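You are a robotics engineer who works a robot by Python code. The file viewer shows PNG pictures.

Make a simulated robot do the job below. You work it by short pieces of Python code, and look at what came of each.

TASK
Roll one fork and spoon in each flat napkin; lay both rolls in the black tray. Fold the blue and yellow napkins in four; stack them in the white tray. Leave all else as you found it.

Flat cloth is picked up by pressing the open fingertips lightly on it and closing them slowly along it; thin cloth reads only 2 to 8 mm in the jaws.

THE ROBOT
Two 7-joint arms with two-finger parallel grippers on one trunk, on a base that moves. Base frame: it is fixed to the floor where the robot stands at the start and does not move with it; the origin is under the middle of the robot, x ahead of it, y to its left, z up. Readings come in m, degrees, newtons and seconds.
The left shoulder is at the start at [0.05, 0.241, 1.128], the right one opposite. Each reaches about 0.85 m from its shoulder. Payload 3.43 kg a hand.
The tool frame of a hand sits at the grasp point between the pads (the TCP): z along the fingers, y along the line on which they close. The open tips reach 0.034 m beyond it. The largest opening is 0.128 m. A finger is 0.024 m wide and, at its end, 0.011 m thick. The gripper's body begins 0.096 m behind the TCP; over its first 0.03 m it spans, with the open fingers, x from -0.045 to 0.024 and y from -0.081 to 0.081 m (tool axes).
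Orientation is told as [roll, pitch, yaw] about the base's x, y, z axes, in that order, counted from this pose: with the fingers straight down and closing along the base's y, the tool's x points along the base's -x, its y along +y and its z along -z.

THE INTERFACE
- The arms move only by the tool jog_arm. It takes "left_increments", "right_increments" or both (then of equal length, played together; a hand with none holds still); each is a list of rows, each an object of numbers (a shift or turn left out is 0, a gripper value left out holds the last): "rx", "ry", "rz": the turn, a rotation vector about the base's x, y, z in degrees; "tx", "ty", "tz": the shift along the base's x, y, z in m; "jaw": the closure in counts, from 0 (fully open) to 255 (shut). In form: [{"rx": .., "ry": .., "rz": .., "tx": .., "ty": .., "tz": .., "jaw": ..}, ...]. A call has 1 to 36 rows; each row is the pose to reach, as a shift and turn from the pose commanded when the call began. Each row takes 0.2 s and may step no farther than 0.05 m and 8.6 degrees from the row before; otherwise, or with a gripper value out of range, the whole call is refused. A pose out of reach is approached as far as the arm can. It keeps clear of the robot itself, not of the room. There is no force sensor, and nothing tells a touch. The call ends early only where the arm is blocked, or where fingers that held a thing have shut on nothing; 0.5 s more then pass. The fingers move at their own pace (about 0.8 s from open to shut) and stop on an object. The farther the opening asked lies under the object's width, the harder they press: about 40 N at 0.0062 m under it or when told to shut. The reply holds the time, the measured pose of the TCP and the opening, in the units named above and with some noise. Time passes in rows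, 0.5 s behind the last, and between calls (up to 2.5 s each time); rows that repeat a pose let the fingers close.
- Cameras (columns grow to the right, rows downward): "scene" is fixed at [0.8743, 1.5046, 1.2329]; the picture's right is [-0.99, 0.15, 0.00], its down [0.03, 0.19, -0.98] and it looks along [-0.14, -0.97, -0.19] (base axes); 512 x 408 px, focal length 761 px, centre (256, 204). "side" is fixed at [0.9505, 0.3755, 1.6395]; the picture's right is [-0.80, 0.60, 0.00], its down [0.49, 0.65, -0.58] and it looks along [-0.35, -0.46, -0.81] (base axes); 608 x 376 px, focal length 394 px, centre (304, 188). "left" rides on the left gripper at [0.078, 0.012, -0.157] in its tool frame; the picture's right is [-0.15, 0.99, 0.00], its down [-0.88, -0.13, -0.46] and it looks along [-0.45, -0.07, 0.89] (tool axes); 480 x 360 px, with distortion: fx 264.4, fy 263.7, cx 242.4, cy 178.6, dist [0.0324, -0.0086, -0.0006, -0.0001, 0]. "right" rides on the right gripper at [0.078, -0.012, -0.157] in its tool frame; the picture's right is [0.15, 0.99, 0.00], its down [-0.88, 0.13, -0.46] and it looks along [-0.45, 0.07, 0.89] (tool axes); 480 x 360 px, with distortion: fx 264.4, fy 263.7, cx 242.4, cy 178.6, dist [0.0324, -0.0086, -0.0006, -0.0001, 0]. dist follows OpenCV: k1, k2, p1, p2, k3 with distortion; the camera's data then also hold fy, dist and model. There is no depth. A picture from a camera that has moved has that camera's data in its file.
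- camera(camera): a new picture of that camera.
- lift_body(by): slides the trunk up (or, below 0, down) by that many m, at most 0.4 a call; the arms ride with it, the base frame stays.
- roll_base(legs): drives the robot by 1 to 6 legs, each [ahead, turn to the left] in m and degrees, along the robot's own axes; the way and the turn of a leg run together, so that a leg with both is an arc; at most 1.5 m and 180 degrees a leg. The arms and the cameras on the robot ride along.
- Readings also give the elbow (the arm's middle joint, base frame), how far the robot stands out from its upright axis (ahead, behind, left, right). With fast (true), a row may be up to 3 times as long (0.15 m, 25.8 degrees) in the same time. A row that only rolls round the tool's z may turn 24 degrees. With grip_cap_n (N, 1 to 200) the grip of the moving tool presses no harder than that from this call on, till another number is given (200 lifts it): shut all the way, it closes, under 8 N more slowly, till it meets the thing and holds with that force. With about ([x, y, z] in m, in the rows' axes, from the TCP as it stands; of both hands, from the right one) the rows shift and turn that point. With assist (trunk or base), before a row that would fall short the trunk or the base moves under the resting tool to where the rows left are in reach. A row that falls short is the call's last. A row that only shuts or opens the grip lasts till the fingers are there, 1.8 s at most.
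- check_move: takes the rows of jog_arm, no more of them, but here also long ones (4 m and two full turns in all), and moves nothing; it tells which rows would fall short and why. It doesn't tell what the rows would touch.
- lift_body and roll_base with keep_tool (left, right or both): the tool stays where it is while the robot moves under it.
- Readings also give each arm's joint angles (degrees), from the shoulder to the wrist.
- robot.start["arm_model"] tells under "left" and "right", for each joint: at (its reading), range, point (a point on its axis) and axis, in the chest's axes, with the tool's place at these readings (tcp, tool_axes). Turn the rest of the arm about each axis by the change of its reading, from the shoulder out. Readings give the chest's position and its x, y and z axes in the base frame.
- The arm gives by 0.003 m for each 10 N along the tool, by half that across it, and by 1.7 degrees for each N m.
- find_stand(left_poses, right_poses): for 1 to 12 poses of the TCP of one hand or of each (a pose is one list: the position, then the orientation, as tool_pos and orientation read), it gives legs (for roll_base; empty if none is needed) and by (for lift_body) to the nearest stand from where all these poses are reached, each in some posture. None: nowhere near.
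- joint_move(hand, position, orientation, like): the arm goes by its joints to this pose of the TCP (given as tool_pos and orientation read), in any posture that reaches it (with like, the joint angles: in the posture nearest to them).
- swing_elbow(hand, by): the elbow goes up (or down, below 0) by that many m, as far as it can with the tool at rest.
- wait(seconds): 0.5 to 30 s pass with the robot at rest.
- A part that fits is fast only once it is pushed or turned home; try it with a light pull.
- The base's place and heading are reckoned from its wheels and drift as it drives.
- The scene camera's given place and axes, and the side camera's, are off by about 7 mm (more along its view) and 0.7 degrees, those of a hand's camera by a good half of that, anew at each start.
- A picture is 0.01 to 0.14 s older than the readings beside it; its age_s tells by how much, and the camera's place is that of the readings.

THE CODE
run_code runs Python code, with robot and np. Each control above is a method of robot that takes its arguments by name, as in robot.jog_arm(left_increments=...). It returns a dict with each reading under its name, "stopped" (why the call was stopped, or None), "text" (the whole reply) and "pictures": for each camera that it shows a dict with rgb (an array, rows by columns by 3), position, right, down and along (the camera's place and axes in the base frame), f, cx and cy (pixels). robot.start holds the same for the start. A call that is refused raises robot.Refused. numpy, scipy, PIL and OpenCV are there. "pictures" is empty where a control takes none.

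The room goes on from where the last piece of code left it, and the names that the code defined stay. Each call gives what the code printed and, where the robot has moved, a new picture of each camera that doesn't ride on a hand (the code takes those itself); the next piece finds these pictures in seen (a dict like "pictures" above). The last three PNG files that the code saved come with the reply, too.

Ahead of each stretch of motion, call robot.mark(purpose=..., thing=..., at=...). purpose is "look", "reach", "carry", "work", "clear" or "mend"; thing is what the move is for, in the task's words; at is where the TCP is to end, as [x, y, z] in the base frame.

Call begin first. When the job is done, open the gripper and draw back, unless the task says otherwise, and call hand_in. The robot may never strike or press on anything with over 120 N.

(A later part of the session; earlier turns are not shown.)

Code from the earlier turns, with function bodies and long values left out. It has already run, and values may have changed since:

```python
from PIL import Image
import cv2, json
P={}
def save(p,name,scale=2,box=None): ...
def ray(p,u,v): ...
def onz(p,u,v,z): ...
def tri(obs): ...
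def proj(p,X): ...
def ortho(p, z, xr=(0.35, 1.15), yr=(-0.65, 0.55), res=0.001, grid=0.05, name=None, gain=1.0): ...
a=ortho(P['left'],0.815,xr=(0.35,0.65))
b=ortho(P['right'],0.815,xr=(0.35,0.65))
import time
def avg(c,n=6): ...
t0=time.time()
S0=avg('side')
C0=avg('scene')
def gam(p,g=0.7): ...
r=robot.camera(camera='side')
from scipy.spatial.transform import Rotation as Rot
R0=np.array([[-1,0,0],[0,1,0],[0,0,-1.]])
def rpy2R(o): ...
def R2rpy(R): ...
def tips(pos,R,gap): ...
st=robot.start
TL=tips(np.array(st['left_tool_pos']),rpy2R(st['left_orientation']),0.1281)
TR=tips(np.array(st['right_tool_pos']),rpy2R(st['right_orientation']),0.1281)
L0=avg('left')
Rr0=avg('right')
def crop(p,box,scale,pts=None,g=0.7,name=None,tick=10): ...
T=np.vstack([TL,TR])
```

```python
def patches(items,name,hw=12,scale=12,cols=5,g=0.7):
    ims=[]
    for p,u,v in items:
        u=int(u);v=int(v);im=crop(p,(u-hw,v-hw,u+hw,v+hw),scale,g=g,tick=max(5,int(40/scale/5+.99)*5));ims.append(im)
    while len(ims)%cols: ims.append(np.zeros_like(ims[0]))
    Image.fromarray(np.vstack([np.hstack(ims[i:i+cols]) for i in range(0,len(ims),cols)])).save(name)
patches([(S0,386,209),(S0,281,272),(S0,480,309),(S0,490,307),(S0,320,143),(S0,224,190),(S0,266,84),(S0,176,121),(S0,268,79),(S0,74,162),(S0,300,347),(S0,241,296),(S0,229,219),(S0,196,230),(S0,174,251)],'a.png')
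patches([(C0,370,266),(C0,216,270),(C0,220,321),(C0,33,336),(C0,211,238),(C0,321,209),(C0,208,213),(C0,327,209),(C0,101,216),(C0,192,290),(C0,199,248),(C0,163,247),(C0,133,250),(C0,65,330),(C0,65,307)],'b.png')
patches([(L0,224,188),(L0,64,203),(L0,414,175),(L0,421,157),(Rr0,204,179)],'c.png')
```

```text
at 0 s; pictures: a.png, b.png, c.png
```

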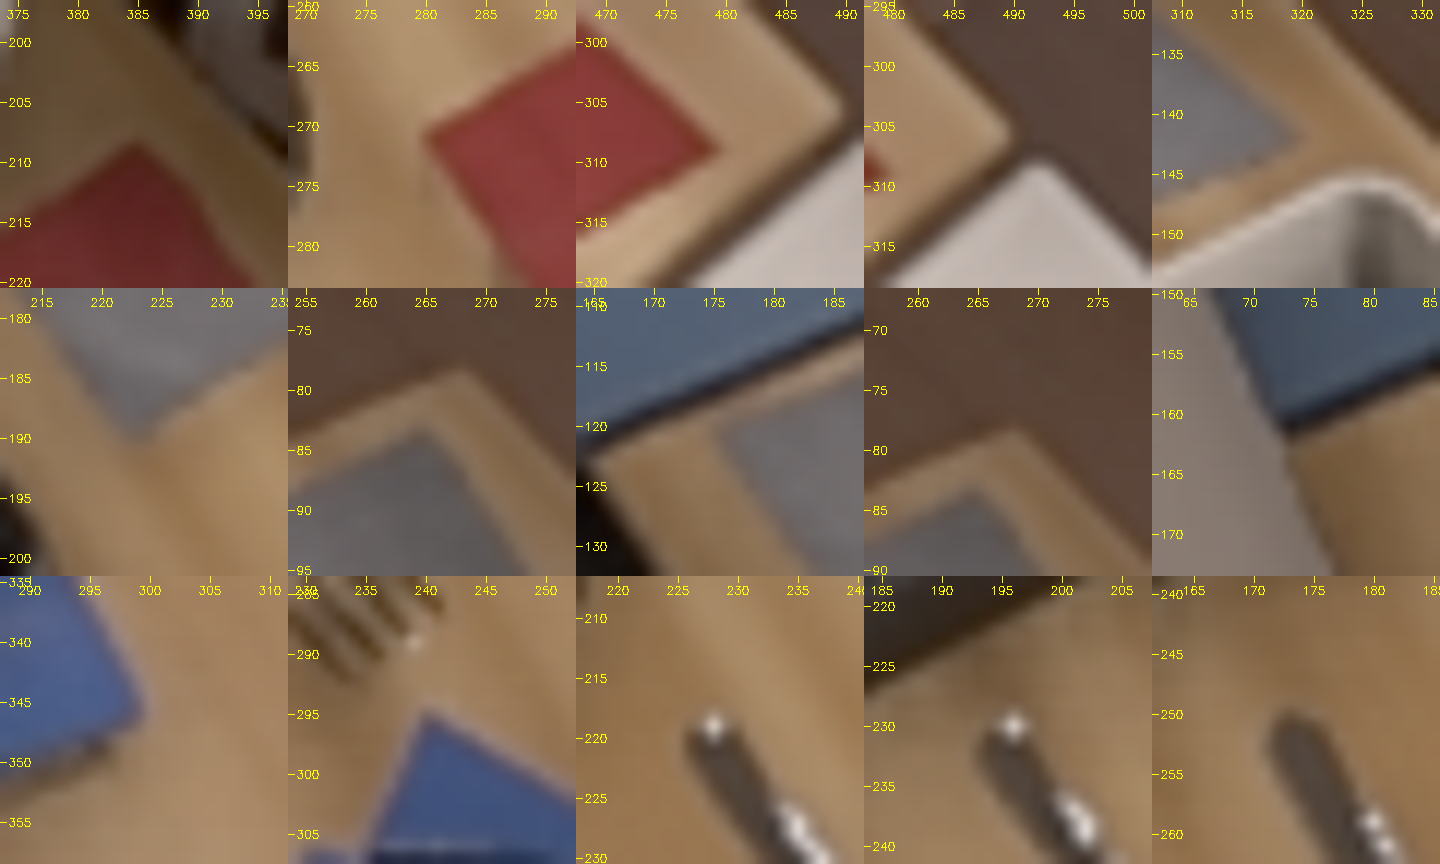

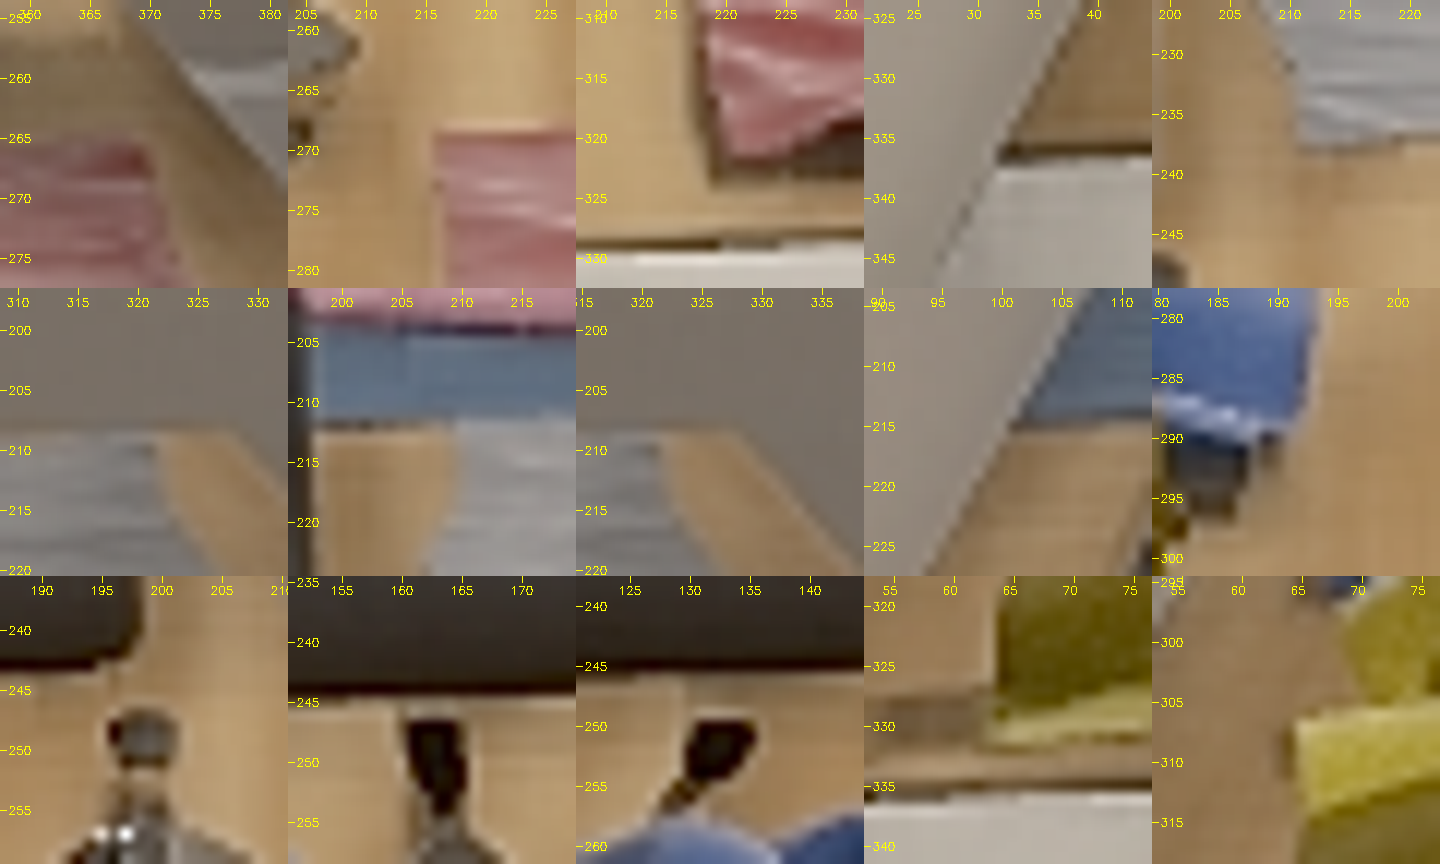

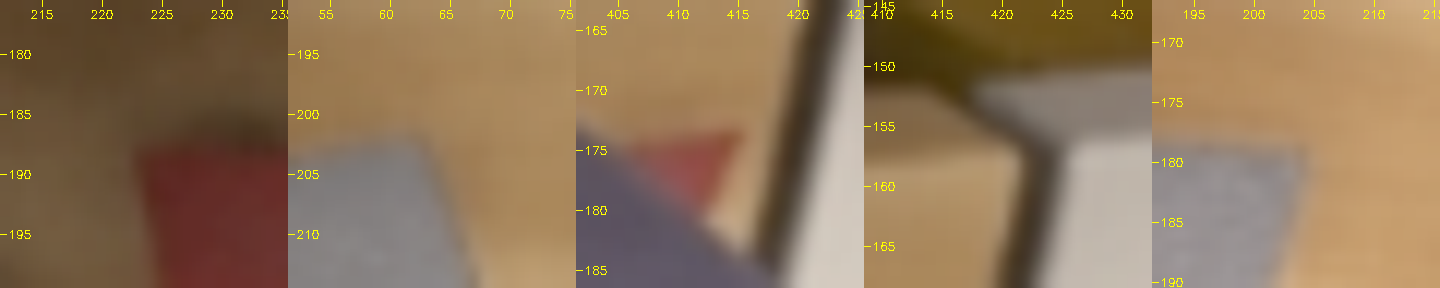

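```python
from scipy.optimize import least_squares
CAL={c:np.zeros(6) for c in ['scene','side','left','right']}
def cal(p,c,d=None):
    d=CAL[c] if d is None else d
    q=dict(p);M=np.stack([p['right'],p['down'],p['along']],1).astype(float)
    U,_,Vt=np.linalg.svd(M);M=U@Vt
    q['position']=np.array(p['position'])+M@d[:3]
    M2=M@Rot.from_rotvec(d[3:]).as_matrix()
    q['right'],q['down'],q['along']=M2[:,0],M2[:,1],M2[:,2];q['cam']=c
    return q
RAW={'scene':C0,'side':S0,'left':L0,'right':Rr0}
mid=lambda a,b:(a+b)/2
known=[('scene',mid(TL[2],TL[3]),(454.2,183.8)),('scene',mid(TL[4],TL[5]),(427.0,172.5)),('scene',mid(TR[2],TR[3]),(407.4,168.5)),('scene',mid(TR[4],TR[5]),(388,160.35)),
('side',TR[3],(386.8,102.6)),('side',TR[2],(394.0,98.5)),('side',TR[5],(348.9,73.3)),('side',TR[4],(355.6,69.6)),('side',TL[3],(482.3,174.2)),('side',TL[5],(430.8,134.6)),
('left',mid(TL[0],TL[1]),(325.9,146)),('left',mid(TL[4],TL[5]),(163.5,168.2)),('right',mid(TR[0],TR[1]),(317.7,165.5)),('right',mid(TR[4],TR[5]),(154.6,143.3))]
# feature: (dz above the table or None, obs)
feat=[(0.002,{'side':(385.3,208),'scene':(370,265.5),'left':(222.6,187.7)}),
(0.002,{'side':(279.7,270.7),'scene':(215.6,268.5)}),
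(0.002,{'side':(479.8,309),'left':(415.6,173.2)}),
(0,{'side':(490.2,305.8),'left':(421.7,156.6)}),
(0.002,{'side':(320.3,142.5),'left':(63,201.5),'right':(204.6,179)}),
(0.002,{'side':(223,190.6),'scene':(210.8,238.3)}),
(0.002,{'side':(265,83),'scene':(321.3,208.6)}),
(0.002,{'side':(175,120),'scene':(209.3,211.7)}),
(0,{'side':(268,78),'scene':(327.5,208.3)}),
(0,{'side':(72.5,162.5),'scene':(100.6,215.6)}),
(None,{'side':(299.8,346.2),'scene':(192,289)}),
(None,{'side':(226.8,218.7),'scene':(198.4,246.6)}),
(None,{'side':(194.5,229.8),'scene':(162.8,246.5)}),
(None,{'side':(172.4,249.8),'scene':(132.8,249.5)})]
names=list(CAL)
X0=np.array([tri([(RAW[c],*uv) for c,uv in o.items()])[0] for _,o in feat])
def res(x):
    D={c:x[6*i:6*i+6] for i,c in enumerate(names)};zt=x[24];X=x[25:].reshape(-1,3)
    Q={c:cal(RAW[c],c,D[c]) for c in names};r=[]
    for c in names:
        k=1 if c in('scene','side') else 0.55
        r+=list(D[c][:3]/(k*np.array([.004,.004,.007])))+list(D[c][3:]/(k*np.radians(0.5)))
    for c,Xk,uv in known: r+=list((proj(Q[c],Xk)[0]-uv)/0.6)
    for (dz,o),Xi in zip(feat,X):
        for c,uv in o.items(): r+=list((proj(Q[c],Xi)[0]-uv)/0.5)
        if dz is not None: r.append((Xi[2]-zt-dz)/0.0015)
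    return np.array(r)
s=least_squares(res,np.r_[np.zeros(24),0.815,X0.ravel()])
for i,c in enumerate(names): CAL[c]=s.x[6*i:6*i+6];print(c,CAL[c][:3],np.degrees(CAL[c][3:]))
cov=np.linalg.inv(s.jac.T@s.jac)
print('zt',s.x[24],np.sqrt(cov[24,24]),'cost',s.cost*2,len(s.fun));print(s.x[25:].reshape(-1,3))
ZT=s.x[24]
def pic(c,n=3): return cal(avg(c,n),c)
S=cal(S0,'side');C=cal(C0,'scene')
ortho(S,ZT+0.004,name='o1.png',gain=1.4,res=0.0007,xr=(0.4,1.1),yr=(-0.6,0.45));
```

```text
scene [-0.0067 -0.0013  0.001 ] [ 0.168 -0.837  0.504]
side [0.0043 0.0033 0.003 ] [ 0.3289  0.1984 -0.0577]
left [-0.0005  0.0018 -0.002 ] [ 0.276  -0.1925 -0.0961]
right [ 0.0018  0.002  -0.0016] [-0.3039  0.1538 -0.0077]
zt 0.8194483226617473 0.0012043864645857759 cost 58.009675790683175 122
[[ 0.4679  0.081   0.8219]
 [ 0.7715  0.0597  0.8232]
 [ 0.4862  0.381   0.8222]
 [ 0.4611  0.3889  0.8185]
 [ 0.4583 -0.1856  0.8193]
 [ 0.761  -0.2049  0.8215]
 [ 0.4409 -0.4882  0.8218]
 [ 0.7434 -0.5077  0.8217]
 [ 0.4192 -0.5049  0.8194]
 [ 1.0333 -0.5287  0.8189]
 [ 0.8288  0.2164  0.833 ]
 [ 0.795  -0.1265  0.8228]
 [ 0.872  -0.1465  0.8215]
 [ 0.9371 -0.1298  0.8219]]
at 0 s; pictures: o1.png
```

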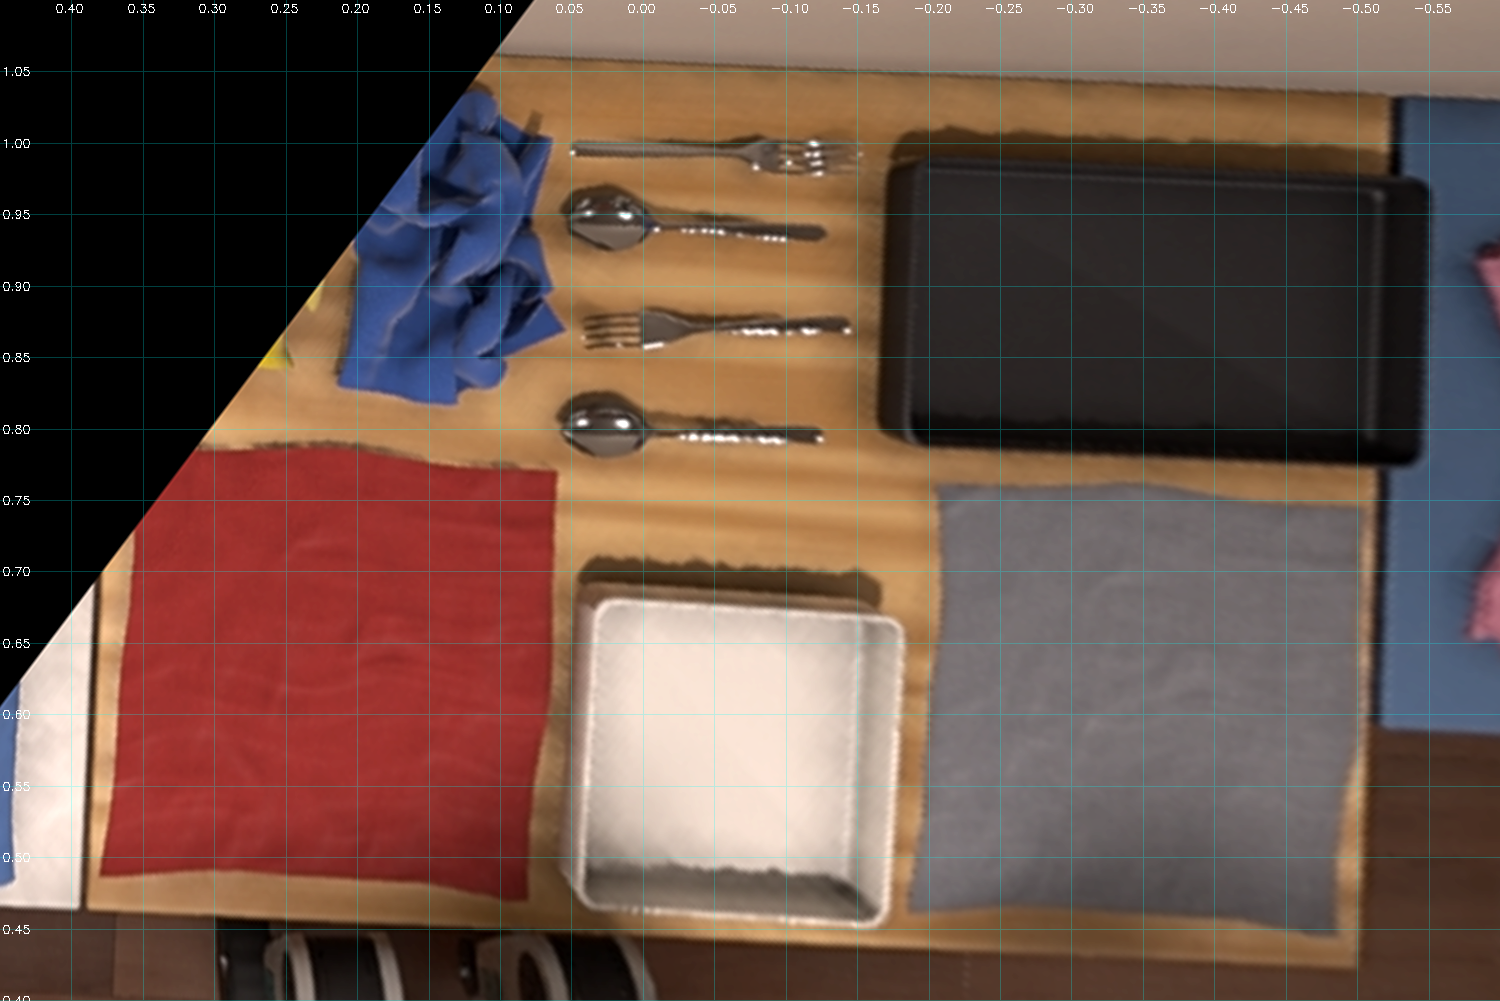

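```python
Lc=cal(L0,'left');Rc=cal(Rr0,'right')
print('left leg foot',onz(Lc,300,96,0),onz(Rc,347,118,0)); print('right leg foot',onz(Lc,116,117,0),onz(Rc,162,82,0))
print('white table leg',onz(Lc,394,147,0),'blue leg',onz(Lc,111,152,0),onz(Rc,143,117,0))
print('leg top L',onz(Lc,375,152,0.3), 'R', onz(Rc,60,130,0.5))
# knee: left knee front in side and left camera
print(tri([(S,330+475/4.5,1095/4.5),(Lc,232,4)]))
print('right knee',tri([(S,330+243/4.5,870/4.5),(Lc,128,22)]))
for y in (0.15,0,-0.12):
    for nm,(u,v) in {'pelvis':(494,190),'chest':(487,120),'thigh top':(511,306),'thigh':(490,335),'knee':(474,372),'head':(486,0)}.items():
        o,d=ray(C,u,v);print(y,nm,o+d*(y-o[1])/d[1])
z=ZT+0.034
print(robot.find_stand(left_poses=[[0.995,-0.03,z,0,0,-90]]))
print(robot.find_stand(right_poses=[[0.995,-0.03,z,0,0,-90]]))
print(robot.find_stand(left_poses=[[0.94,-0.03,z,0,0,-90]]))
```

```text
left leg foot [0.5031 0.3584 0.    ] [0.4952 0.3572 0.    ]
right leg foot [ 0.4765 -0.467   0.    ] [ 0.4637 -0.4627  0.    ]
white table leg [0.8039 0.7843 0.    ] blue leg [ 0.6345 -0.5514  0.    ] [ 0.6253 -0.5447  0.    ]
leg top L [0.6797 0.5597 0.3   ] R [ 0.54   -0.5932  0.5   ]
(array([0.175 , 0.1321, 0.3873]), [0.0047, 0.0047])
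right knee (array([ 0.1786, -0.1324,  0.4052]), [0.0081, 0.0081])
0.15 pelvis [0.2465 0.15   0.978 ]
0.15 chest [0.267  0.15   1.1111]
0.15 thigh top [0.1995 0.15   0.7448]
0.15 thigh [0.24   0.15   0.6871]
0.15 knee [0.2696 0.15   0.6114]
0.15 head [0.2795 0.15   1.3275]
0 pelvis [0.1762 0.     0.9496]
0 chest [0.1989 0.     1.0974]
0 thigh top [0.1239 0.     0.6905]
0 thigh [0.1689 0.     0.6265]
0 knee [0.2019 0.     0.5424]
0 head [0.2128 0.     1.3379]
-0.12 pelvis [ 0.1199 -0.12    0.9268]
-0.12 chest [ 0.1445 -0.12    1.0865]
-0.12 thigh top [ 0.0635 -0.12    0.6471]
-0.12 thigh [ 0.1121 -0.12    0.578 ]
-0.12 knee [ 0.1476 -0.12    0.4871]
-0.12 head [ 0.1595 -0.12    1.3462]
{'stopped': None, 'text': 'legs: [[0.0, -18.4], [0.2372, 0.0], [0.0, -41.6]]\nby: -0.1', 'legs': [[0.0, -18.4], [0.2372, 0.0], [0.0, -41.6]], 'by': -0.1, 'pictures': {}}
{'stopped': None, 'text': 'legs: [[0.0, 18.4], [0.2372, 0.0], [0.0, 41.6]]\nby: 0.0', 'legs': [[0.0, 18.4], [0.2372, 0.0], [0.0, 41.6]], 'by': 0.0, 'pictures': {}}
{'stopped': None, 'text': 'legs: [[0.0, -18.4], [0.2372, 0.0], [0.0, -41.6]]\nby: -0.1', 'legs': [[0.0, -18.4], [0.2372, 0.0], [0.0, -41.6]], 'by': -0.1, 'pictures': {}}
at 0 s; pictures: scene, side
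```

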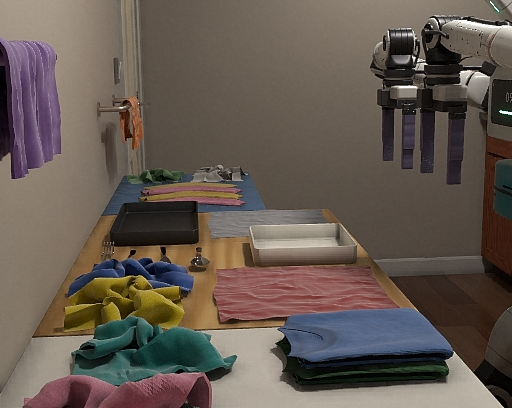

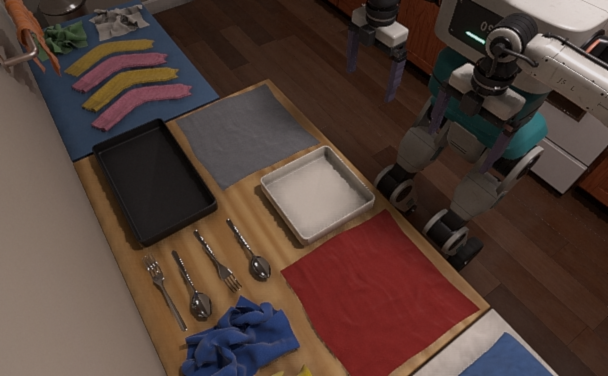

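```python
for nm,(u,v) in {'plate top':(330+610/4.5,585/4.5),'plate bottom':(330+580/4.5,695/4.5),'pelvis seam':(330+600/4.5,478/4.5),'pelvis low':(330+612/4.5,560/4.5),'led':(330+655/4.5,170/4.5)}.items():
    o,d=ray(S,u,v);print(nm,o+d*(0-o[1])/d[1])
AM=robot.start['arm_model']
def rotm(a,t):
    a=a/np.linalg.norm(a);K=np.array([[0,-a[2],a[1]],[a[2],0,-a[0]],[-a[1],a[0],0]]);return np.eye(3)+np.sin(t)*K+(1-np.cos(t))*K@K
def fk(h,q):
    m=AM[h];R=np.eye(3);t=np.zeros(3);ax=[];pt=[]
    for i in range(7):
        a=np.array(m['axis'][i]);p=np.array(m['point'][i])
        ax.append(R@a);pt.append(R@p+t)
        Ri=rotm(a,np.radians(q[i]-m['at'][i]));t=R@(p-Ri@p)+t;R=R@Ri
    return R@np.array(m['tcp'])+t,R@np.array(m['tool_axes']).T,np.array(ax),np.array(pt)
def ik(h,pos,R,q0,it=80,marg=2):
    q=np.array(q0,float);rg=np.array(AM[h]['range']);lo=rg[:,0]+marg;hi=rg[:,1]-marg
    for k in range(it):
        p,Rq,ax,pt=fk(h,q)
        e=np.r_[pos-p,0.3*Rot.from_matrix(R@Rq.T).as_rotvec()]
        if np.linalg.norm(e)<2e-4:break
        J=np.vstack([np.cross(ax,p-pt).T,0.3*ax.T])
        free=np.ones(7,bool)
        for _ in range(3):
            Jf=J*free;dq=Jf.T@np.linalg.solve(Jf@Jf.T+4e-4*np.eye(6),e)
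            bad=((q<=lo+1e-6)&(dq<0))|((q>=hi-1e-6)&(dq>0))
            if not bad.any():break
            free&=~bad
        dq=np.degrees(dq);dq*=min(1,15/np.abs(dq).max());q=np.clip(q+dq,lo,hi)
    return q,float(np.linalg.norm(e)),pt
def Rz(a): return Rot.from_euler('z',a,degrees=True).as_matrix()
def Rx(a): return Rot.from_euler('x',a,degrees=True).as_matrix()
def Ry(a): return Rot.from_euler('y',a,degrees=True).as_matrix()
def tochest(base,pos,R,zc=1.128):
    B=Rz(base[2]);return B.T@(np.array(pos)-[base[0],base[1],zc]),B.T@R
def wdist(h,base,tip,R,zc=1.128):
    p,Rr=tochest(base,np.array(tip)-R[:,2]*0.034,R,zc);w=p-Rr[:,2]*0.236
    return np.linalg.norm(w-[0.05,0.2412*(1 if h=='left' else -1),0])
for h in AM:
    q=list(AM[h]['at']);
    for e in (2,10,20,30,40):
        q[3]=e;pt=fk(h,q)[3];print(h,e,np.linalg.norm(pt[5]-pt[1]))
for base in [(0.3,0,0),(0.3,-0.06,-3),(0.28,-0.03,-15),(0.27,-0.05,-25),(0.25,-0.05,-35),(0.25,-0.05,-45)]:
    print(base,[ (p,r,round(wdist('left',base,[0.995,-0.03,ZT],Rx(r)@Ry(p)@Rz(-90)@R0),3)) for p in (0,-10,-15) for r in (0,-20,-35)])
```

```text
plate top [0.0363 0.     0.7613]
plate bottom [-0.0016  0.      0.6204]
pelvis seam [0.1185 0.     0.9032]
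pelvis low [0.0511 0.     0.794 ]
led [0.1992 0.     1.1415]
left 2 0.6104979526580177
left 10 0.6110656413837339
left 20 0.6075909368755773
left 30 0.5994933467611433
left 40 0.586834550134421
right 2 0.6104949387599878
right 10 0.6110557124000126
right 20 0.6075724645457178
right 30 0.5994665040047442
right 40 0.5867995749680095
(0.3, 0, 0) [(0, 0, np.float64(0.701)), (0, -20, np.float64(0.672)), (0, -35, np.float64(0.661)), (-10, 0, np.float64(0.658)), (-10, -20, np.float64(0.627)), (-10, -35, np.float64(0.616)), (-15, 0, np.float64(0.638)), (-15, -20, np.float64(0.607)), (-15, -35, np.float64(0.595))]
(0.3, -0.06, -3) [(0, 0, np.float64(0.667)), (0, -20, np.float64(0.645)), (0, -35, np.float64(0.641)), (-10, 0, np.float64(0.623)), (-10, -20, np.float64(0.6)), (-10, -35, np.float64(0.595)), (-15, 0, np.float64(0.602)), (-15, -20, np.float64(0.579)), (-15, -35, np.float64(0.574))]
(0.28, -0.03, -15) [(0, 0, np.float64(0.644)), (0, -20, np.float64(0.62)), (0, -35, np.float64(0.614)), (-10, 0, np.float64(0.601)), (-10, -20, np.float64(0.575)), (-10, -35, np.float64(0.569)), (-15, 0, np.float64(0.58)), (-15, -20, np.float64(0.554)), (-15, -35, np.float64(0.547))]
(0.27, -0.05, -25) [(0, 0, np.float64(0.606)), (0, -20, np.float64(0.587)), (0, -35, np.float64(0.585)), (-10, 0, np.float64(0.561)), (-10, -20, np.float64(0.541)), (-10, -35, np.float64(0.539)), (-15, 0, np.float64(0.54)), (-15, -20, np.float64(0.519)), (-15, -35, np.float64(0.517))]
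(0.25, -0.05, -35) [(0, 0, np.float64(0.586)), (0, -20, np.float64(0.571)), (0, -35, np.float64(0.572)), (-10, 0, np.float64(0.541)), (-10, -20, np.float64(0.525)), (-10, -35, np.float64(0.527)), (-15, 0, np.float64(0.52)), (-15, -20, np.float64(0.503)), (-15, -35, np.float64(0.505))]
(0.25, -0.05, -45) [(0, 0, np.float64(0.553)), (0, -20, np.float64(0.542)), (0, -35, np.float64(0.548)), (-10, 0, np.float64(0.507)), (-10, -20, np.float64(0.496)), (-10, -35, np.float64(0.502)), (-15, 0, np.float64(0.485)), (-15, -20, np.float64(0.474)), (-15, -35, np.float64(0.48))]
at 0 s; pictures: none, as the robot has not moved
```

```python
def mirror(p):
    q=dict(p);m=np.array([1,-1,1.])
    for k in('position','right','down','along'):q[k]=np.array(p[k])*m
    return q
cv=lambda u,v:(330+u/4.5,v/4.5)
print('hip low front corner',tri([(S,*cv(815,712)),(mirror(S),*cv(458,472))]))
print('hip top front',tri([(S,*cv(850,640)),(mirror(S),*cv(458,430))]))
print('hip link',tri([(S,*cv(800,790)),(mirror(S),*cv(420,500))]))
print('chest low corner',tri([(S,*cv(900,418)),(mirror(S),*cv(480,165))]))
o,d=ray(S,*cv(980,590))
for z in (0.8,0.85,0.9): print('hip rear',o+d*(z-o[2])/d[2], onz(S,*cv(815,712),z))

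from scipy.spatial.transform import Slerp
CMD={};LAST={}
def sync(r,hands=('left','right')):
    for h in hands:
        CMD.setdefault(h,{'jaw':0})
        CMD[h]['p']=np.array(r[h+'_tool_pos'],float);CMD[h]['R']=rpy2R(r[h+'_orientation'])
sync(robot.start);LAST.update(robot.start)
def jawc(g): return float(np.clip(255*(1-g/0.128),0,255))
def tip(h): return CMD[h]['p']+CMD[h]['R'][:,2]*0.034
def mtip(h): return np.array(LAST[h+'_tool_pos'])+rpy2R(LAST[h+'_orientation'])[:,2]*0.034
def ORI(yaw,tx=0,ty=0):
    # yaw of the tool; then the hand's body leans toward +x by tx and toward +y by ty degrees
    v=np.array([-ty,tx,0.]);return Rot.from_rotvec(np.radians(v)).as_matrix()@Rz(yaw)@R0
def W(p=None,R=None,g=None,n=None,v=None,stop=False): return dict(p=p,R=R,g=g,n=n,v=v,stop=stop)
def plan(wps,vmax=0.042,wmax=7.5):
    # wps: {hand:[W...]} of equal length; p is the fingertip point. Returns per-hand lists of (tcp,R,jaw)
    hs=list(wps);K=len(wps[hs[0]]);cur={h:(tip(h),CMD[h]['R'],CMD[h]['jaw']) for h in hs};out={h:[] for h in hs}
    for k in range(K):
        nx={};n=1;fix=None
        for h in hs:
            w=wps[h][k];p0,Ra,j0=cur[h]
            p1=p0 if w['p'] is None else np.array(w['p'],float);Rb=Ra if w['R'] is None else w['R'];j1=j0 if w['g'] is None else jawc(w['g'])
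            nx[h]=(p1,Rb,j1);ang=np.degrees(Rot.from_matrix(Rb@Ra.T).magnitude())
            dist=max(np.linalg.norm(p1-p0),np.linalg.norm(p1-Rb[:,2]*.034-p0+Ra[:,2]*.034))
            n=max(n,int(np.ceil(dist/(w['v'] or vmax)-1e-6)),int(np.ceil(ang/wmax-1e-6)),w['n'] or 1)
        for h in hs:
            p0,Ra,j0=cur[h];p1,Rb,j1=nx[h];rv=Rot.from_matrix(Rb@Ra.T).as_rotvec()
            for i in range(1,n+1):
                s=i/n;R=Rot.from_rotvec(rv*s).as_matrix()@Ra
                out[h].append((p0+(p1-p0)*s-R[:,2]*0.034,R,j0+(j1-j0)*s))
        cur=nx
    return out
def smooth(out,passes=1,keep=0):
    for h,L in out.items():
        Pp=np.array([CMD[h]['p']]+[a[0] for a in L])
        for _ in range(passes):
            Q=Pp.copy();e=len(Pp)-1-keep
            if e>1: Q[1:e]=0.25*Pp[0:e-1]+0.5*Pp[1:e]+0.25*Pp[2:e+1]
            Pp=Q
        out[h]=[(Pp[i+1],a[1],a[2]) for i,a in enumerate(L)]
    return out
def rows(h,L):
    p0,Ra=CMD[h]['p'],CMD[h]['R'];o=[]
    for p,R,j in L:
        rv=np.degrees(Rot.from_matrix(R@Ra.T).as_rotvec());d=p-p0
        o.append(dict(tx=float(d[0]),ty=float(d[1]),tz=float(d[2]),rx=float(rv[0]),ry=float(rv[1]),rz=float(rv[2]),jaw=int(round(j))))
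    return o
def check(out):
    n=len(next(iter(out.values())));idx=sorted(set(np.linspace(0,n-1,min(n,36)).round().astype(int)))
    r=robot.check_move(**{h+'_increments':rows(h,[L[i] for i in idx]) for h,L in out.items()});print('check (%d rows):'%n,r['text']);return r
def status(r,hs=('left','right')):
    for h in hs:
        e=np.array(r[h+'_tool_pos'])-CMD[h]['p'];ea=np.degrees(Rot.from_matrix(rpy2R(r[h+'_orientation'])@CMD[h]['R'].T).magnitude())
        print(' ',h,'tip',mtip(h),'err mm',np.round(e*1000,1),'deg %.1f'%ea,'gap',r[h+'_finger_gap'],'q',r[h+'_joint angles'],'elb',r[h+'_elbow'])
    print('  t',r['t'],'chest',r['chest position'],'base',r['robot x, y, heading'],'stopped',r['stopped'])
def run(out,quiet=False,**kw):
    n=len(next(iter(out.values())));parts=int(np.ceil(n/36));ed=np.linspace(0,n,parts+1).round().astype(int)
    for a,b in zip(ed[:-1],ed[1:]):
        r=robot.jog_arm(**{h+'_increments':rows(h,L[a:b]) for h,L in out.items()},**kw);LAST.update(r)
        for h,L in out.items(): CMD[h]['p'],CMD[h]['R'],CMD[h]['jaw']=L[b-1]
        if r['stopped']:
            print('STOPPED',r['text']);status(r,list(out));sync(r,list(out));raise RuntimeError('stopped')
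    if not quiet: status(r,list(out))
    return r
def go(left=None,right=None,sm=0,keep=0,dry=False,vmax=0.042,quiet=False,**kw):
    w={};
    if left: w['left']=left
    if right: w['right']=right
    out=plan(w,vmax=vmax)
    if sm: out=smooth(out,sm,keep)
    return check(out) if dry else run(out,quiet=quiet,**kw)
def mark(p,t,at): robot.mark(purpose=p,thing=t,at=[float(x) for x in at])
```

```text
hip low front corner (array([0.0113, 0.1502, 0.746 ]), [0.005, 0.005])
hip top front (array([0.0312, 0.1462, 0.8117]), [0.0165, 0.0165])
hip link (array([0.0166, 0.1722, 0.6976]), [0.0014, 0.0014])
chest low corner (array([0.1297, 0.1361, 1.047 ]), [0.0012, 0.0012])
hip rear [-0.1126  0.1645  0.8   ] [0.0614 0.1632 0.8   ]
hip rear [-0.0491  0.1773  0.85  ] [0.1144 0.1762 0.85  ]
hip rear [0.0144 0.1902 0.9   ] [0.1675 0.1891 0.9   ]
at 0 s; pictures: none, as the robot has not moved
```

```python
mark('reach','spoon',[0.62,-0.09,1.037])
t0=time.time();r=robot.roll_base(legs=[[0.258,-26]]);LAST.update(r);sync(r);print(r['text'],time.time()-t0)
```

```text
t: 2.1
left_tool_pos: [0.6153, -0.0925, 1.0374]
left_orientation: [0.0, 0.0, -26.2]
left_finger_gap: 0.1281
left_joint angles: [111.8, 39.2, -85.4, 117.8, 113.8, -97.9, 81.1]
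left_elbow: [0.685, 0.196, 1.224]
right_tool_pos: [0.4851, -0.341, 1.0233]
right_orientation: [0.1, 0.0, -26.1]
right_finger_gap: 0.1281
right_joint angles: [110.8, 43.1, -86.1, 121.6, -67.4, 97.0, -99.7]
right_elbow: [0.296, -0.571, 1.215]
trunk travel left (down, up): [-0.299, 0.102]
robot x, y, heading: [0.2424, -0.0563, -25.9]
stands out: [0.39, 0.28, 0.48, 0.5]
chest position: [0.2444, -0.0569, 1.1282]
chest axes: [[0.897, -0.442, -0.0002], [0.442, 0.897, 0.0002], [0.0001, -0.0002, 1.0]] 1.1818125247955322
at 2 s; pictures: scene, side
```

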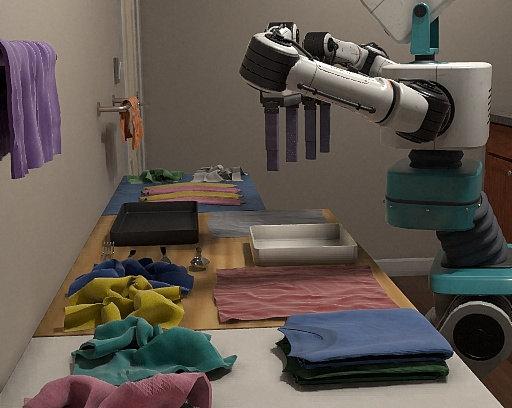

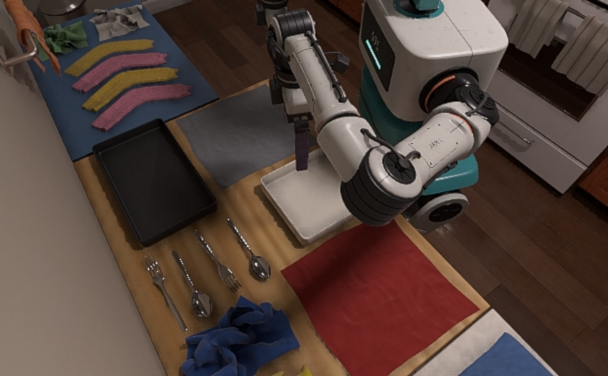

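```python
def tipsnow(h): return tips(np.array(LAST[h+'_tool_pos']),rpy2R(LAST[h+'_orientation']),LAST[h+'_finger_gap'])
S=pic('side');C=pic('scene');T=np.vstack([tipsnow('left'),tipsnow('right')])
crop(C,(250,130,350,185),10,T,name='a.png');crop(S,(240,70,340,185),8,T,name='b.png')
Lc=pic('left');Rc=pic('right')
a=ortho(Lc,ZT+.002,xr=(0.38,0.85),yr=(-0.6,0.45),res=0.0008);b=ortho(Rc,ZT+.002,xr=(0.38,0.85),yr=(-0.6,0.45),res=0.0008)
Image.fromarray(np.vstack([a,b])).save('c.png')
for p,R in [([0.797,-0.03,ZT],ORI(-91)),([0.871,-0.05,ZT],ORI(-90)),([0.941,-0.03,ZT],ORI(-93)),([0.996,-0.04,ZT],ORI(-91)),([0.996,-0.04,ZT],ORI(-91,-6,10)),([0.996,-0.04,ZT],ORI(-91,-10,15))]:
    go(left=[W(np.array(p)+[0,0,0.08],R),W(p,R)],dry=True)
```

```text
check (11 rows): every row is in reach
check (11 rows): every row is in reach
check (11 rows): every row is in reach
check (12 rows): left hand would fall short: row 10, 11, 12 (row 10: joint 4 at its end (1 is at the shoulder); short by 0.019 m and 3.0 degrees; no clear posture reaches the last pose from here; it does with the base 0.1 m ahead and 0.0 to the left; it does with the tool turned by [0.0, -30.0, 0.0] degrees about the base axes; with assist the robot looks for a place from which the rows are in reach)
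check (12 rows): every row is in reach
check (12 rows): every row is in reach
at 2 s; pictures: scene, side, a.png, b.png, c.png
```

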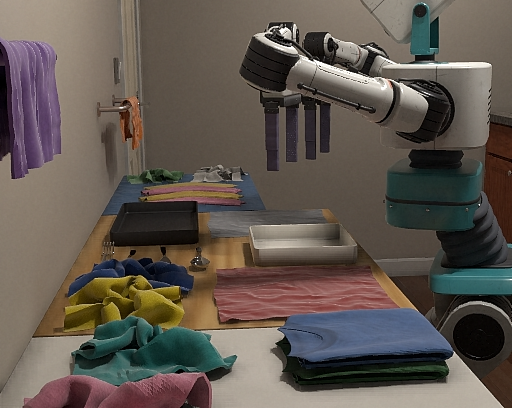

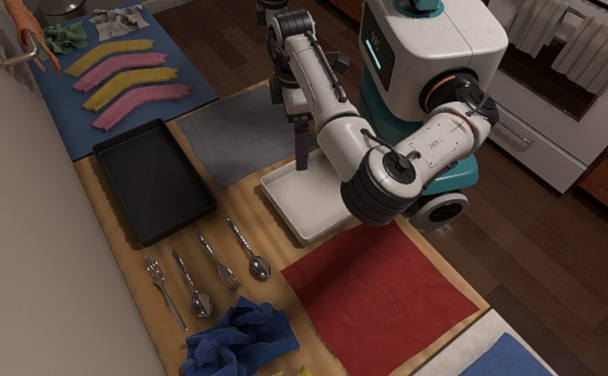

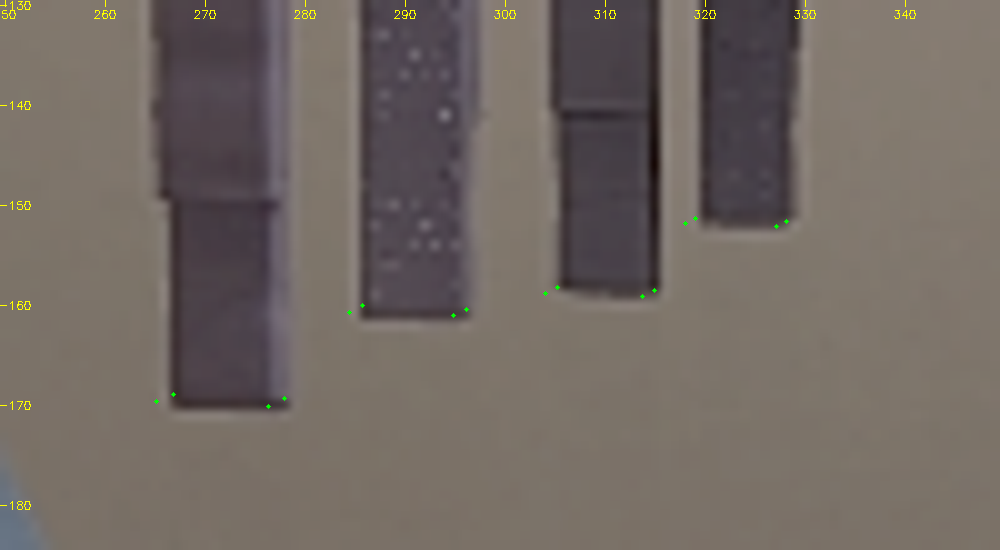

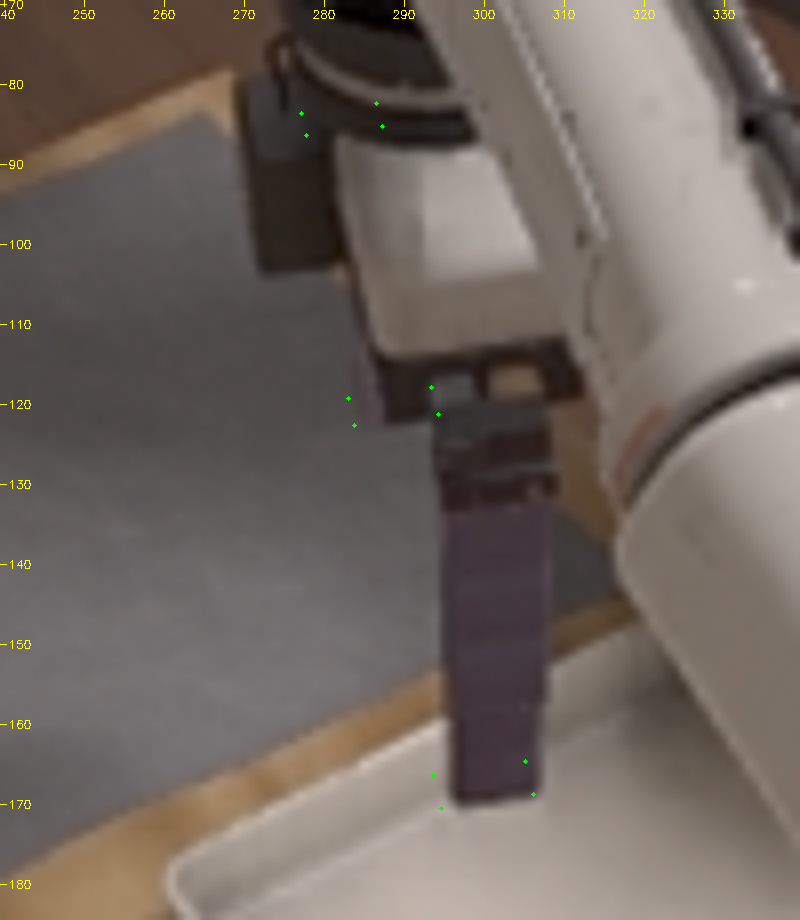

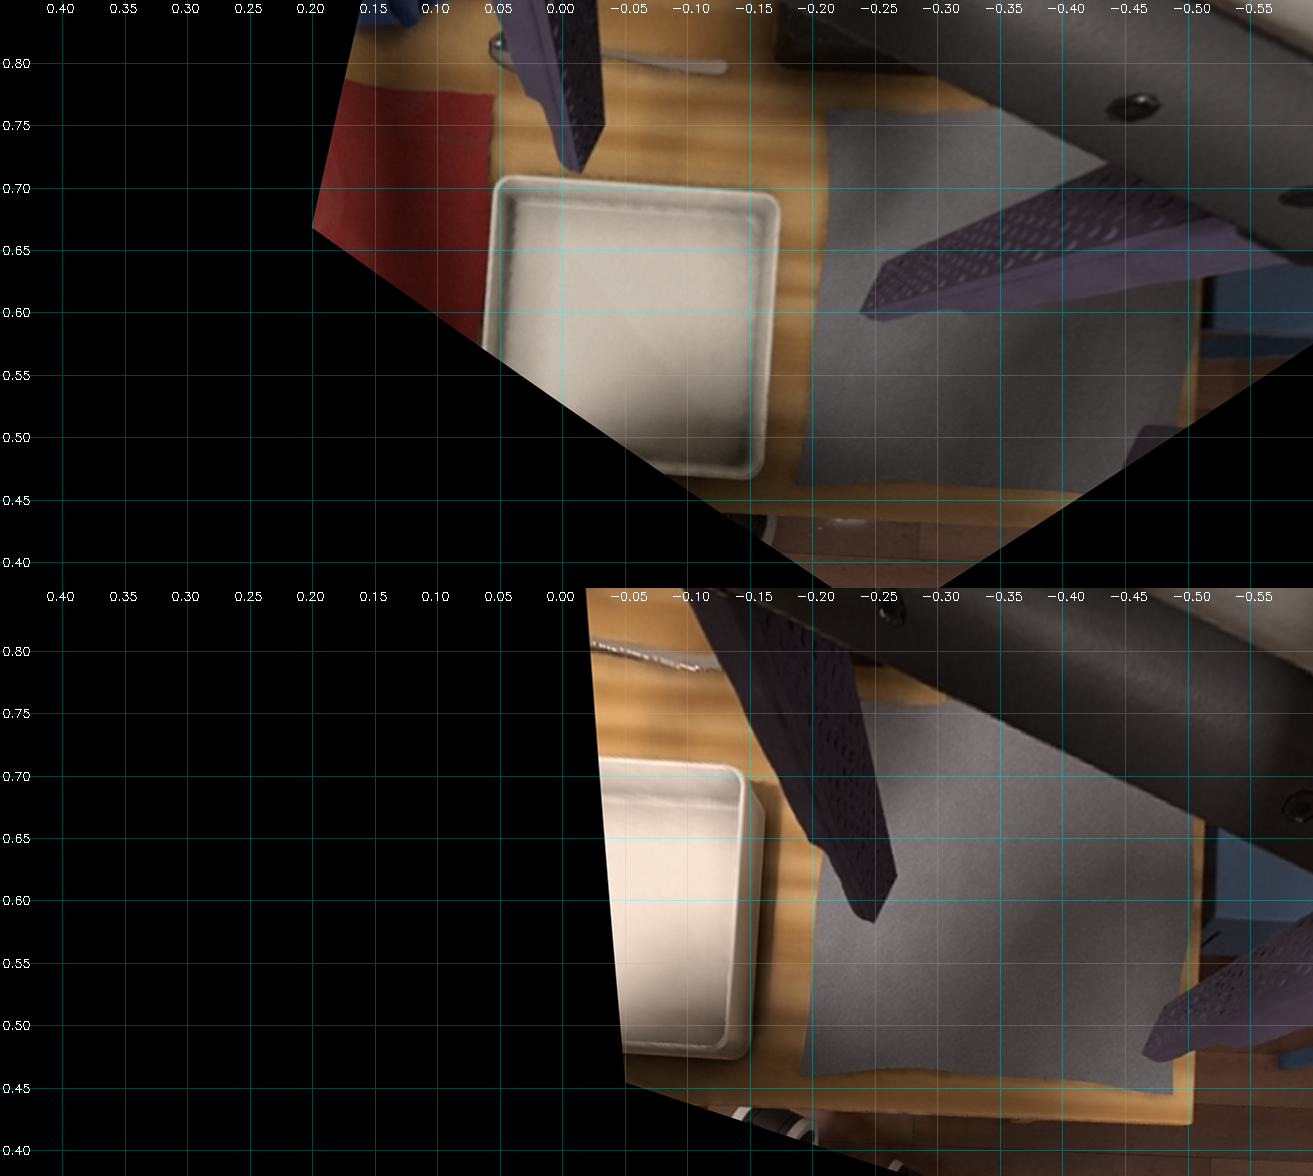

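```python
mark('reach','spoon',[0.799,-0.03,ZT+0.035])
go(left=[W([0.799,-0.03,ZT+0.06],ORI(-92),0.04)])
Lc=pic('left');save(gam(Lc),'a.png',2.5);ortho(Lc,ZT+.008,xr=(0.7,1.05),yr=(-0.2,0.15),res=0.0004,name='b.png',grid=0.02,gain=1.4);
```

```text
left tip [ 0.7996 -0.03    0.8793] err mm [ 0.5  0.1 -0.1] deg 0.2 gap 0.0399 q [93.5, 51.0, -91.0, 96.3, 92.4, -91.4, -20.2] elb [0.686, 0.249, 1.14]
  t 4.5 chest [0.2446, -0.0569, 1.1278] base [0.2428, -0.0565, -26.0] stopped None
at 4 s; pictures: scene, side, a.png, b.png
```

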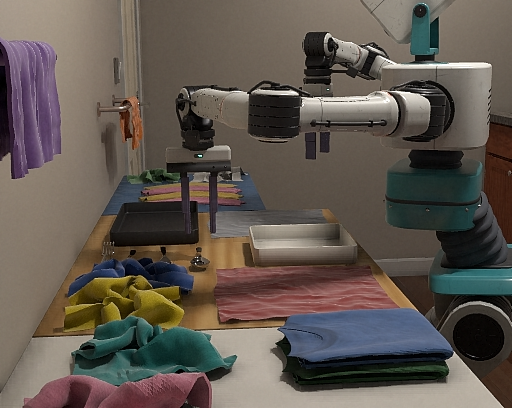

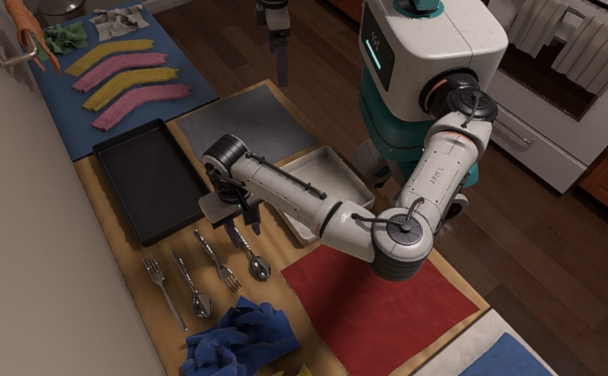

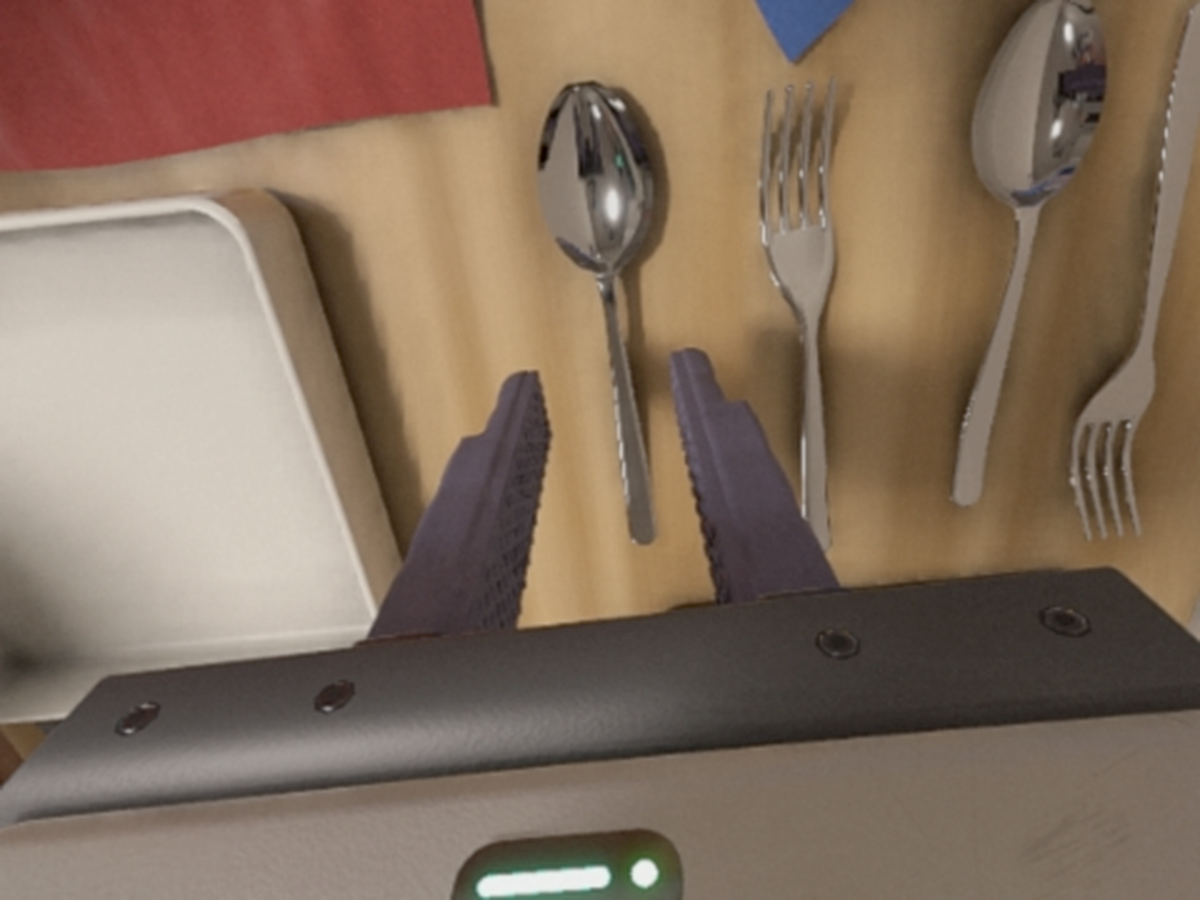

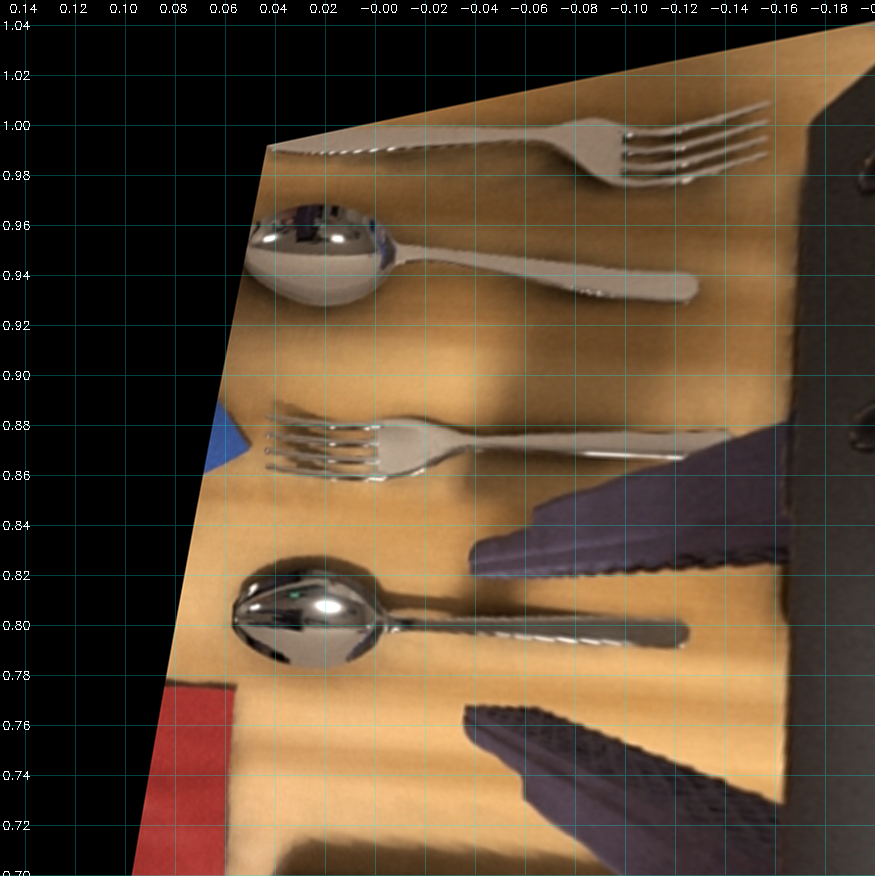

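```python
mark('reach','spoon',[0.799,-0.036,ZT+0.037])
go(left=[W([0.799,-0.036,ZT+0.015],g=0.03,n=2),W([0.799,-0.036,ZT+0.003],n=1),W(n=1),W(g=0)],grip_cap_n=20)
mark('carry','spoon',[0.668,-0.356,ZT+0.042])
go(left=[W([0.79,-0.05,ZT+0.07],n=3)])
Lc=pic('left');save(gam(Lc),'a.png',2);C=pic('scene');crop(C,(120,170,280,280),6,name='b.png');
```

```text
left tip [ 0.7995 -0.0361  0.8225] err mm [0.5 0.  0.1] deg 0.1 gap 0.0063 q [87.3, 49.7, -92.6, 95.4, 87.9, -85.4, -19.9] elb [0.688, 0.243, 1.117]
  t 7.0 chest [0.2448, -0.0568, 1.1278] base [0.2429, -0.0565, -26.0] stopped None
  left tip [ 0.7902 -0.0502  0.8898] err mm [ 0.2 -0.1  0.4] deg 0.1 gap 0.0063 q [94.3, 48.0, -90.2, 96.2, 93.2, -92.5, -17.4] elb [0.691, 0.234, 1.145]
  t 8.2 chest [0.2448, -0.0568, 1.1286] base [0.2429, -0.0564, -25.9] stopped None
at 8 s; pictures: scene, side, a.png, b.png
```

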